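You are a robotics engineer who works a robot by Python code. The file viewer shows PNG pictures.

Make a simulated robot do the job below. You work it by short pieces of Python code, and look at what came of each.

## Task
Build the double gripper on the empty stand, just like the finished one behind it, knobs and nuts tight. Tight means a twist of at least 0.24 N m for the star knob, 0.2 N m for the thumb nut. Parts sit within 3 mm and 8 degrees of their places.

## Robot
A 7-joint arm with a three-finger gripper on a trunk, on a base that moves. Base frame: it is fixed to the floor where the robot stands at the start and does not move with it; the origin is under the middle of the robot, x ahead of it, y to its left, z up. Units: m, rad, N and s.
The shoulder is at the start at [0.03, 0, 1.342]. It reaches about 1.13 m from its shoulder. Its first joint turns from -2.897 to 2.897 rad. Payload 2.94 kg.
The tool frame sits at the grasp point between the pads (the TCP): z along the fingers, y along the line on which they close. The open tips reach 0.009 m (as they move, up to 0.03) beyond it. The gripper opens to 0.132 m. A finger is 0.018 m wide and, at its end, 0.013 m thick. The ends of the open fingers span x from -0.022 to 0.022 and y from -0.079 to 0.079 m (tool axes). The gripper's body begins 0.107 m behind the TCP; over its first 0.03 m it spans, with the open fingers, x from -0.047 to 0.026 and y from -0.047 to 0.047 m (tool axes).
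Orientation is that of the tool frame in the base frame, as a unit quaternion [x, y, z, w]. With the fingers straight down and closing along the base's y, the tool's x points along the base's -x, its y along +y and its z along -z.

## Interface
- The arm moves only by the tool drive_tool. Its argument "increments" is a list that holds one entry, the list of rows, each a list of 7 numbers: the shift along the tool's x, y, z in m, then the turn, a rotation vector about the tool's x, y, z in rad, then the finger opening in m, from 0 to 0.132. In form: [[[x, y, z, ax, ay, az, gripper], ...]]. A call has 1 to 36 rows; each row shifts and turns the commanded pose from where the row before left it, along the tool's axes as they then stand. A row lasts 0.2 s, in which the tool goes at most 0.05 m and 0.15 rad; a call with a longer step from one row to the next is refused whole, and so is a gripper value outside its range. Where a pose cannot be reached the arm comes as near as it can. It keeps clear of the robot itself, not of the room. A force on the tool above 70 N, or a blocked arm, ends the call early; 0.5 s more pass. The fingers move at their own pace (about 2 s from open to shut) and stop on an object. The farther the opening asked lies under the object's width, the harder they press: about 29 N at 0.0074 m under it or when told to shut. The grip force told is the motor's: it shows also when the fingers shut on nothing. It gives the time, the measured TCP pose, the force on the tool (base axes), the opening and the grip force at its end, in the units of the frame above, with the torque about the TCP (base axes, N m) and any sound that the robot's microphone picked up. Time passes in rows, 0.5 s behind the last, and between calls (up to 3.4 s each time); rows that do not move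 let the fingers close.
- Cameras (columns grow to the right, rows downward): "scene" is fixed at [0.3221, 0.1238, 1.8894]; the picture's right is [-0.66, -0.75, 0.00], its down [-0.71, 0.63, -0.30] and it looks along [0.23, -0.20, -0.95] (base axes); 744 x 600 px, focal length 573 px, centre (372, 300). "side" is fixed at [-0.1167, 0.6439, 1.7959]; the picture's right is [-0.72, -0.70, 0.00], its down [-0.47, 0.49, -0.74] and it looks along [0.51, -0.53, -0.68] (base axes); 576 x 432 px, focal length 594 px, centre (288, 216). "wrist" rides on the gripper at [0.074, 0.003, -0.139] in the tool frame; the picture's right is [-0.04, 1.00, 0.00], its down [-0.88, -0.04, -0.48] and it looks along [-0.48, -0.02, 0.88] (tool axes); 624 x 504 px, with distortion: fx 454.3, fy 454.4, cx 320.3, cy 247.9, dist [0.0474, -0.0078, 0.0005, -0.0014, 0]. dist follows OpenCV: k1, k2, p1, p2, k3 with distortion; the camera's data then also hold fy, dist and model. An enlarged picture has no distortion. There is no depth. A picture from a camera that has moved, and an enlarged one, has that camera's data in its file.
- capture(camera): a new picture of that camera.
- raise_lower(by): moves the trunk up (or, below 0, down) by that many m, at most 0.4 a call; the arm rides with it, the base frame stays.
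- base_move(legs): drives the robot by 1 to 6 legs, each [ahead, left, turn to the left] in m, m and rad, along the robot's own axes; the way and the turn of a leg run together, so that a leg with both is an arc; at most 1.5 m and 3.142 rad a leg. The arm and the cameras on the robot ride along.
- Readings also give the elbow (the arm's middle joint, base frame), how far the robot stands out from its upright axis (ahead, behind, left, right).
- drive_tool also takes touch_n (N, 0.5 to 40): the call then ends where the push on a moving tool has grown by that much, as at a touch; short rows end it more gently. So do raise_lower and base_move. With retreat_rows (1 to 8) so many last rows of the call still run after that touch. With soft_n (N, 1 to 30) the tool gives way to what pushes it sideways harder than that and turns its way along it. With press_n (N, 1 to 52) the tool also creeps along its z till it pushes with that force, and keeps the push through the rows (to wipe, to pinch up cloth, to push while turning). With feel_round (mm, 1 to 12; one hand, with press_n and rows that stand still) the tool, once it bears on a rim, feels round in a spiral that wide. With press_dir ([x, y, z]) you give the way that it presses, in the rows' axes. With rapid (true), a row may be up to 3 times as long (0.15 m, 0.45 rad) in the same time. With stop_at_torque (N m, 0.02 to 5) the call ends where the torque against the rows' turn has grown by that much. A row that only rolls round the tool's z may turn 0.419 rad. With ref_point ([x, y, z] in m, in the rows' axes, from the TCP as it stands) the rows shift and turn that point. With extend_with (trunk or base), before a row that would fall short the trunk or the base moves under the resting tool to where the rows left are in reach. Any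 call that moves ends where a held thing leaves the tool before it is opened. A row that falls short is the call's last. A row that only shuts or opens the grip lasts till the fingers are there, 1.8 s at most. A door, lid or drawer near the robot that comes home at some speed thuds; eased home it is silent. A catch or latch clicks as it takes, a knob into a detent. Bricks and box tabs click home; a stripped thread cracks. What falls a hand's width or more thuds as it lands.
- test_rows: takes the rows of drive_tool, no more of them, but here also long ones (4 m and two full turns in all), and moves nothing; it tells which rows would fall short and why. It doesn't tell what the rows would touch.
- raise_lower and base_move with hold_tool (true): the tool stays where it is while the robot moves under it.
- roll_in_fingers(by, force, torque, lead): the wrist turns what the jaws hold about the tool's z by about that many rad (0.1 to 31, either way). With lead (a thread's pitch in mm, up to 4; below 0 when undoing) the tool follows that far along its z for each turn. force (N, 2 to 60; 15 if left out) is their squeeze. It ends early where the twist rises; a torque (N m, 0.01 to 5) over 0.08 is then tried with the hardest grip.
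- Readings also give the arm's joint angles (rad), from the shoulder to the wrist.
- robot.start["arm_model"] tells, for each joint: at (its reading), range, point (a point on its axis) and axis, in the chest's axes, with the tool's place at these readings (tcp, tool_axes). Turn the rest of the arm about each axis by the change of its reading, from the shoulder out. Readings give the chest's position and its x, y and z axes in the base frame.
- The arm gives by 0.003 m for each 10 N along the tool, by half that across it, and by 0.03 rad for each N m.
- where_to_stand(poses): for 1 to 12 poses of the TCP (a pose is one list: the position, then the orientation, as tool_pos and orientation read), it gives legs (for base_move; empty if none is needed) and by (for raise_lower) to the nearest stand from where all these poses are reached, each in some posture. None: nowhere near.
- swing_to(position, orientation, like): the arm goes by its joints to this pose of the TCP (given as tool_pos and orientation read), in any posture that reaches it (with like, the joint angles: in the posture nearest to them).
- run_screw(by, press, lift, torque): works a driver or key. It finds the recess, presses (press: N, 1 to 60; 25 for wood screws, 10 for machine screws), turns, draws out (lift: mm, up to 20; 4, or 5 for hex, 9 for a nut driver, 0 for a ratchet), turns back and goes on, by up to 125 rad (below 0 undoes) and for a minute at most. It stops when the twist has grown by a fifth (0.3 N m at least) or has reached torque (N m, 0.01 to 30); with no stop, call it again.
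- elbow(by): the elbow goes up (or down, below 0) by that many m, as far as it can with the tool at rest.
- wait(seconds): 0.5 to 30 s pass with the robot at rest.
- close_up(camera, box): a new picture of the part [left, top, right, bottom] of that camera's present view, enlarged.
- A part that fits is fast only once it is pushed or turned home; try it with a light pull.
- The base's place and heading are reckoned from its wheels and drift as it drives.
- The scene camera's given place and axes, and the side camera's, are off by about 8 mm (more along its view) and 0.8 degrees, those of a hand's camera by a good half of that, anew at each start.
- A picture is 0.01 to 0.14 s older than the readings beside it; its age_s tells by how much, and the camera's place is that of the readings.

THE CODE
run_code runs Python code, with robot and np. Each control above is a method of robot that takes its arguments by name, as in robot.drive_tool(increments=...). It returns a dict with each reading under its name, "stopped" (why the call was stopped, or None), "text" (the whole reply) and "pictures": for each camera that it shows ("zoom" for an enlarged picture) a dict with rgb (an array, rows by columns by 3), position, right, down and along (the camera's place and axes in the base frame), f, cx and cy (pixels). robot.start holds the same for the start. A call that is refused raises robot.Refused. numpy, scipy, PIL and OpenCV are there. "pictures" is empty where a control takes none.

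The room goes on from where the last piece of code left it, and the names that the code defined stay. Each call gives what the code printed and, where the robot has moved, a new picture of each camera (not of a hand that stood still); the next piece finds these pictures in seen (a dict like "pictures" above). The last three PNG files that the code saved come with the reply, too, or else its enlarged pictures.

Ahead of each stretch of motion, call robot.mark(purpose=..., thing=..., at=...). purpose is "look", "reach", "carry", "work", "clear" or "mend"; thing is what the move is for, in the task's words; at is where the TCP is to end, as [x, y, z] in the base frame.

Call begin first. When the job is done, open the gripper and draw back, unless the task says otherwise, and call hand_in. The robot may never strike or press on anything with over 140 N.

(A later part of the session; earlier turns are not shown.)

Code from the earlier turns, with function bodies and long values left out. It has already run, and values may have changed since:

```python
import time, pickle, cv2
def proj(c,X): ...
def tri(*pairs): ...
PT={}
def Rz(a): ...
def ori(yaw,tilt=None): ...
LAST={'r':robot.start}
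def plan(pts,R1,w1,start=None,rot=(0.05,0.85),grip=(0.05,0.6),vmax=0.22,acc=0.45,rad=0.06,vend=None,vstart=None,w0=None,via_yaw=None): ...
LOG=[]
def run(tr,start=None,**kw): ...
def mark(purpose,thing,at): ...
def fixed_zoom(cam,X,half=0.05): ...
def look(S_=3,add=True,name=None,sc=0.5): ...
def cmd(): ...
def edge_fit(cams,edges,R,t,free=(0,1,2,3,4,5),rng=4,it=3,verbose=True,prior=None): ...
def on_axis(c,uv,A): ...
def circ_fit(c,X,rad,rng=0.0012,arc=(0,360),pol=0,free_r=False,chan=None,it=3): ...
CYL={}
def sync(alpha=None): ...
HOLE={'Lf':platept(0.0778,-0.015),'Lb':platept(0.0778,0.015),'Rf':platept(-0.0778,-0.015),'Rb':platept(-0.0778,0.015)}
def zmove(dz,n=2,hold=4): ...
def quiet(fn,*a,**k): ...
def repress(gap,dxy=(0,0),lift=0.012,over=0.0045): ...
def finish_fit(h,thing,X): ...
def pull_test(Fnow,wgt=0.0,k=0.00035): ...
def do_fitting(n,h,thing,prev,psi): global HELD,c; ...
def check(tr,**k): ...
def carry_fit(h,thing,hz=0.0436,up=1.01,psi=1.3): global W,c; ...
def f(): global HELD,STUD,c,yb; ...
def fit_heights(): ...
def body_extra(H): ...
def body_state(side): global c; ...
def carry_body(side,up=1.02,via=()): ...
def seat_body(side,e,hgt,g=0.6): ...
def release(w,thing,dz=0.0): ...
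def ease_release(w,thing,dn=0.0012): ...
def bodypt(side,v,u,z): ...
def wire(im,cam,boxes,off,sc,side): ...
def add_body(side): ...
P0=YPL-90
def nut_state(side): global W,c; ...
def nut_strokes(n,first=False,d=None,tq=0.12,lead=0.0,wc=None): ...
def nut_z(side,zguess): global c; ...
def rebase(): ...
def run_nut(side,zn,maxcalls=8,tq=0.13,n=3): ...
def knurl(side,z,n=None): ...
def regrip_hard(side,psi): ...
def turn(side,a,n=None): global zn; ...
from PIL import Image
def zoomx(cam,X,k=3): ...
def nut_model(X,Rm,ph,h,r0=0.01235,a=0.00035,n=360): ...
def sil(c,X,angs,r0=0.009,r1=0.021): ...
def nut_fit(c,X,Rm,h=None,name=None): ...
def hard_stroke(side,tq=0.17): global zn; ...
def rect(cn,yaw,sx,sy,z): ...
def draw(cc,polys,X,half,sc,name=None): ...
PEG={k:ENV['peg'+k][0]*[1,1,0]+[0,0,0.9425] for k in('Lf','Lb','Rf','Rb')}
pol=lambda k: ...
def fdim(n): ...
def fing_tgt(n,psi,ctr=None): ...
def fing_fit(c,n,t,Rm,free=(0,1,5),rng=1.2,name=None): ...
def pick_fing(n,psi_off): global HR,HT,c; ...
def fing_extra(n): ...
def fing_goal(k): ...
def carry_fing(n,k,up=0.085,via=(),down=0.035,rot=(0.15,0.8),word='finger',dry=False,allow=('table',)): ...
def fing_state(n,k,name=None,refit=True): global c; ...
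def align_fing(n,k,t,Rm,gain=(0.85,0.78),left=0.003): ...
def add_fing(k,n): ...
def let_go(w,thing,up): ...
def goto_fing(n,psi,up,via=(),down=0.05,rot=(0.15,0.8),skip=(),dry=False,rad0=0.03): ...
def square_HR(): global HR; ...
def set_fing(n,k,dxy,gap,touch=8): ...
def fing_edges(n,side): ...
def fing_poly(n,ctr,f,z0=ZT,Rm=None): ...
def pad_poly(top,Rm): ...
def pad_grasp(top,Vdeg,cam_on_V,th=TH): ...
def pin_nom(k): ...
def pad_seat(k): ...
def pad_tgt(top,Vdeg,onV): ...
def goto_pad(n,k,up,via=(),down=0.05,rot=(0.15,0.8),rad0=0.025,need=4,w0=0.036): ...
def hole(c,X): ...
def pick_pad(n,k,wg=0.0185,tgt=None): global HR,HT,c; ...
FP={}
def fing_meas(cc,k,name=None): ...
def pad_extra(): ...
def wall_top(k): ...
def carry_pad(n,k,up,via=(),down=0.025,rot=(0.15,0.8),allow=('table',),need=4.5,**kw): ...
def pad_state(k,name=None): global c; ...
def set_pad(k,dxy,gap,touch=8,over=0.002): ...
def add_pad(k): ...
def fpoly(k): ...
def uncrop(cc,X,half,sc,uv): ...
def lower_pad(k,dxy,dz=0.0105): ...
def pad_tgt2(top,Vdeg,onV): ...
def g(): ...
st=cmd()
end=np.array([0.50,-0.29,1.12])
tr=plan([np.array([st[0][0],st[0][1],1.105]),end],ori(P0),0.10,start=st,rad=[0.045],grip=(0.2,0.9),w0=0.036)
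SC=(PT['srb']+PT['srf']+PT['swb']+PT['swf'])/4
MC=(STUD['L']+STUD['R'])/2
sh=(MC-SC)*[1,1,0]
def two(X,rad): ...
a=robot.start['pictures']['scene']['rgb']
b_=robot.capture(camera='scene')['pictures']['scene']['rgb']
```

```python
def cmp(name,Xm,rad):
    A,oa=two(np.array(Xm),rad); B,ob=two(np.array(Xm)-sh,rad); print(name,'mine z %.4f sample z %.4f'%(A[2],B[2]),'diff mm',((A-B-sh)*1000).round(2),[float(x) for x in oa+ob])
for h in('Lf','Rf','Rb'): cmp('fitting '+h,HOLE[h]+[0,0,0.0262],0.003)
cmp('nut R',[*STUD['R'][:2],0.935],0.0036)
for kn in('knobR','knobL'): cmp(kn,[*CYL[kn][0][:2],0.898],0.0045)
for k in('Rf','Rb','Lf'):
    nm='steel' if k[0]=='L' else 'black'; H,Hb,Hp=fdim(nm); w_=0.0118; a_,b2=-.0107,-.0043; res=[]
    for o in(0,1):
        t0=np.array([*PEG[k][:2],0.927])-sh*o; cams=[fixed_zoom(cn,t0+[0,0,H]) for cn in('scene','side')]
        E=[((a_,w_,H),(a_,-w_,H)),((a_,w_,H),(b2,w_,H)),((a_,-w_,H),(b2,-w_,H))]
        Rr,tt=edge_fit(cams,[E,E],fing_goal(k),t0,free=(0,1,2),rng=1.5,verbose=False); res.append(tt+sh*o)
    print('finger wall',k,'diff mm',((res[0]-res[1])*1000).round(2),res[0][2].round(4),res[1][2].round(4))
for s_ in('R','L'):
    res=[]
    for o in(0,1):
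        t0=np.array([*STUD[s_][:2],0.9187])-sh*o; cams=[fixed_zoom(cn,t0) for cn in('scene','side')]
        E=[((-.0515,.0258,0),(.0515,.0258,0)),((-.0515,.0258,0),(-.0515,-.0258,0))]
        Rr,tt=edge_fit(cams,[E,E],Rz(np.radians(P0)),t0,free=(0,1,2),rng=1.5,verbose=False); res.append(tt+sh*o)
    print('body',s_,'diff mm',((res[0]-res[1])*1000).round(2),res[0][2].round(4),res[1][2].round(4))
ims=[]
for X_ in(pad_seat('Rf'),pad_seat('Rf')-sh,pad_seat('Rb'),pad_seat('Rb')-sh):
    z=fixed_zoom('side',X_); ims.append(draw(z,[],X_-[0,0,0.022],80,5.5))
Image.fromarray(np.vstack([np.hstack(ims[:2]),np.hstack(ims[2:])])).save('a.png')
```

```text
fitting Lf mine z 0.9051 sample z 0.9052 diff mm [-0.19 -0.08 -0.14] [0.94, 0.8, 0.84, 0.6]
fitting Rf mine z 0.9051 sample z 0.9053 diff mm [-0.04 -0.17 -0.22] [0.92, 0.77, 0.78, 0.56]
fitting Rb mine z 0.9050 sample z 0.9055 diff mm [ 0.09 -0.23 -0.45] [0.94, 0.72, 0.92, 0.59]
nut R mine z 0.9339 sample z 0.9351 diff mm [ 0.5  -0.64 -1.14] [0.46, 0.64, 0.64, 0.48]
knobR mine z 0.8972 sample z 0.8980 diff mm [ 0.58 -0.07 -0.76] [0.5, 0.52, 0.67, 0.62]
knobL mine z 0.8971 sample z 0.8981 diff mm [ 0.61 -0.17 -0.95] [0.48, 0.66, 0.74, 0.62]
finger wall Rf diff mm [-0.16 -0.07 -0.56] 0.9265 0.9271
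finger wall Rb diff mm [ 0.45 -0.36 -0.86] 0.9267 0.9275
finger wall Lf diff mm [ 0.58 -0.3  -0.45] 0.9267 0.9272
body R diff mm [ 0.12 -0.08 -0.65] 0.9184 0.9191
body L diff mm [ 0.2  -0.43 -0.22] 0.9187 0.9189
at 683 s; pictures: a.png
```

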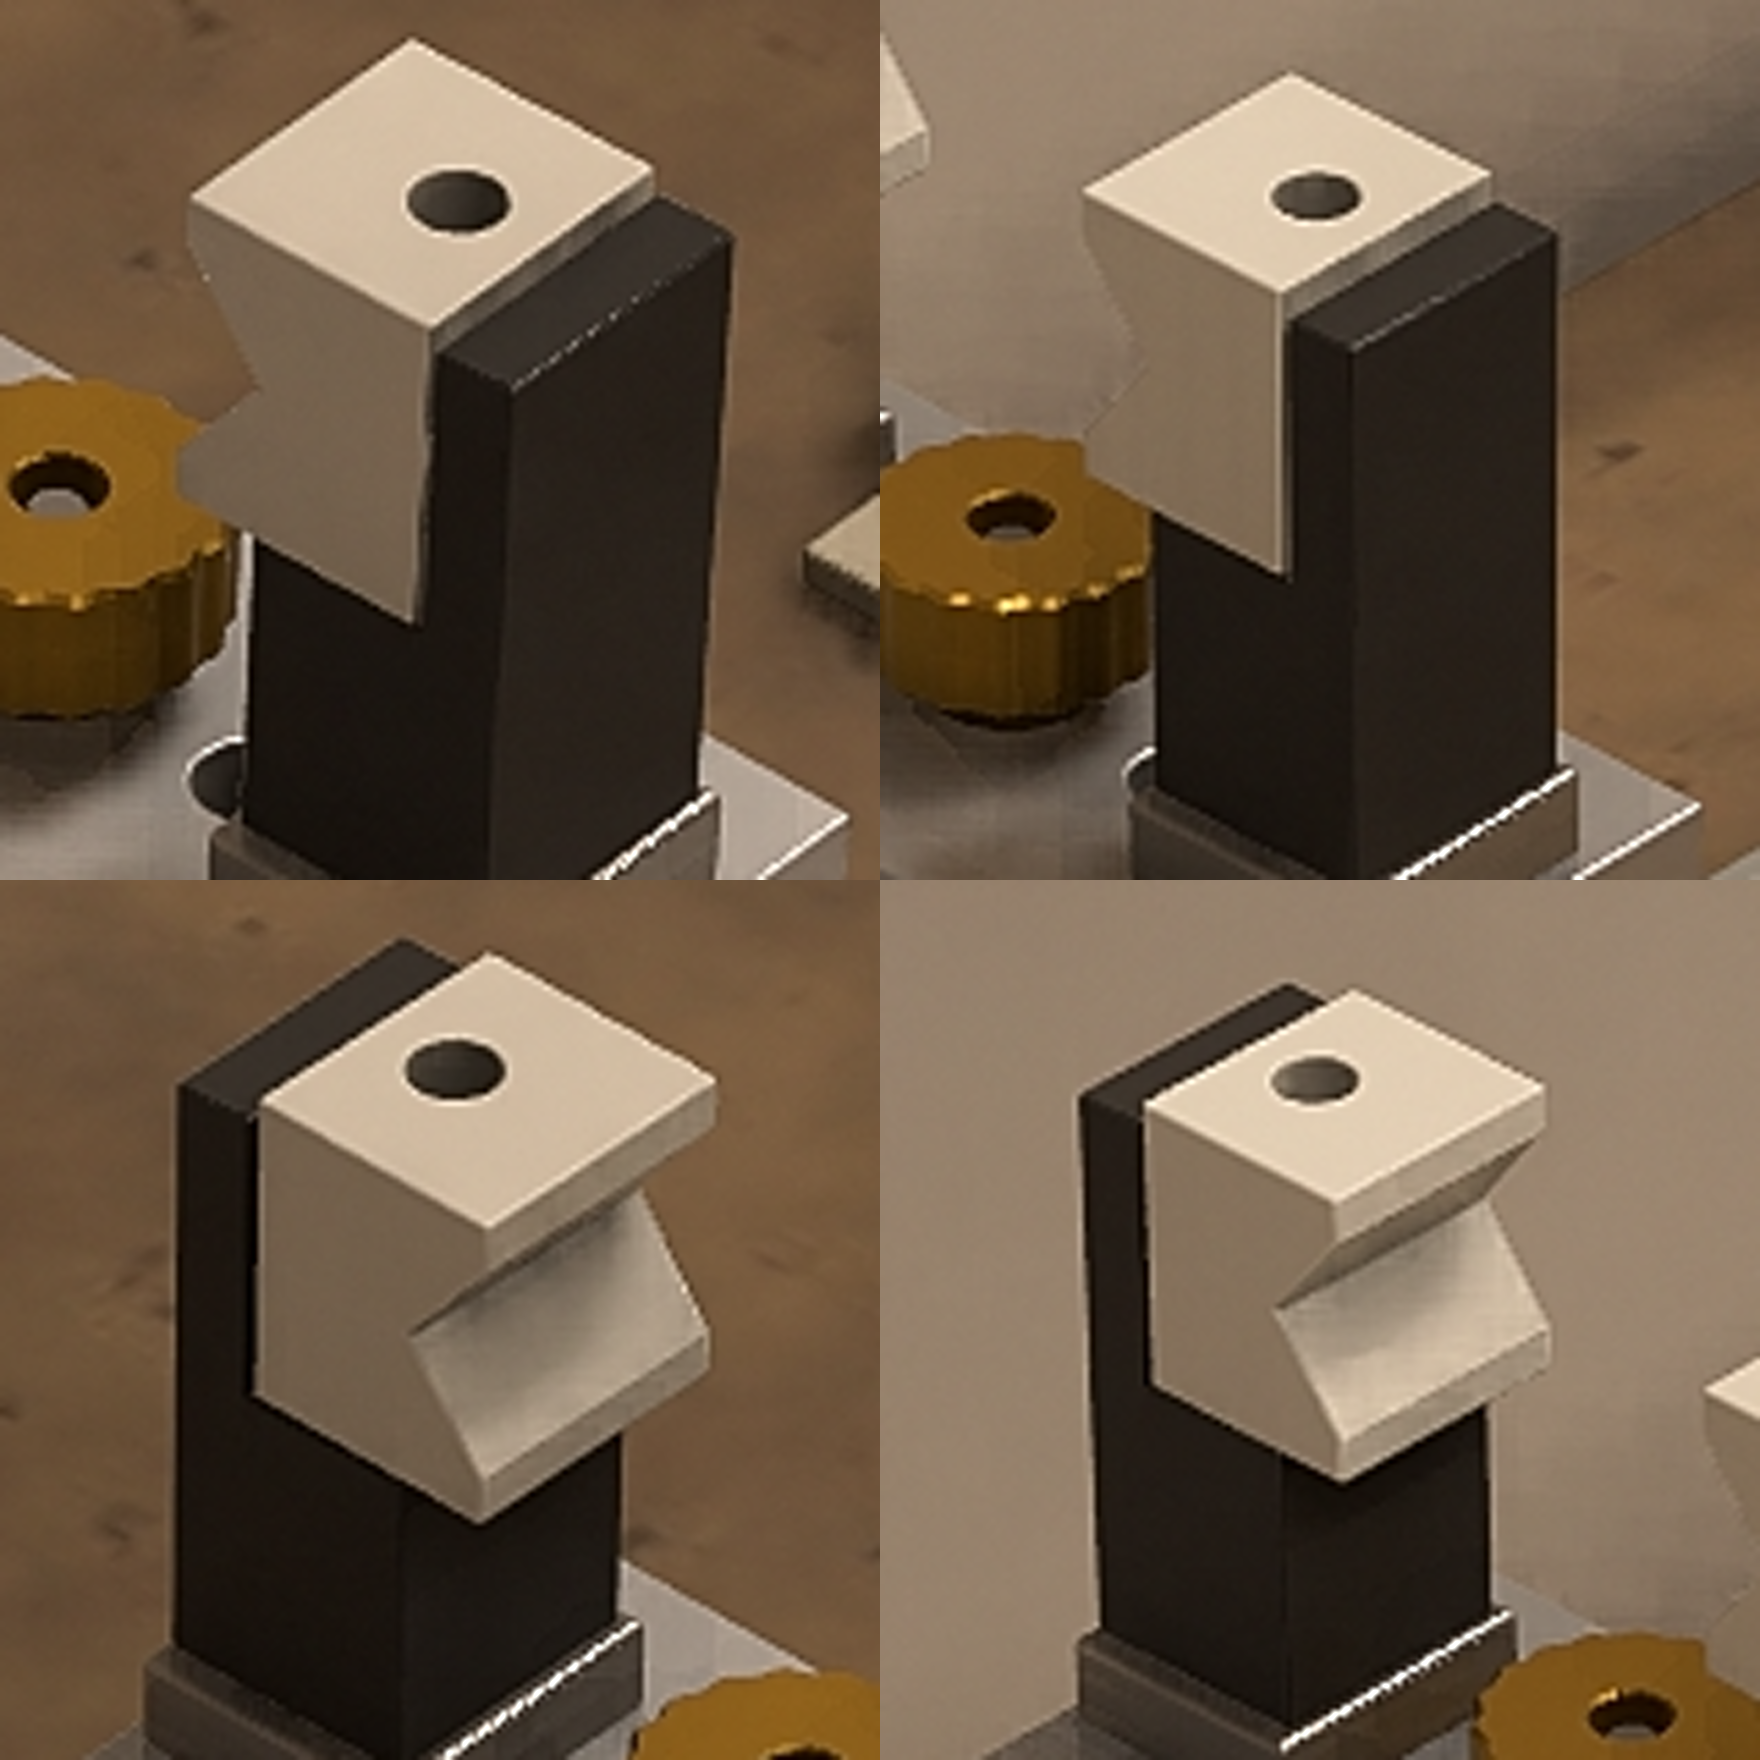

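Request:
hand_in()

```text
Handed in.
```

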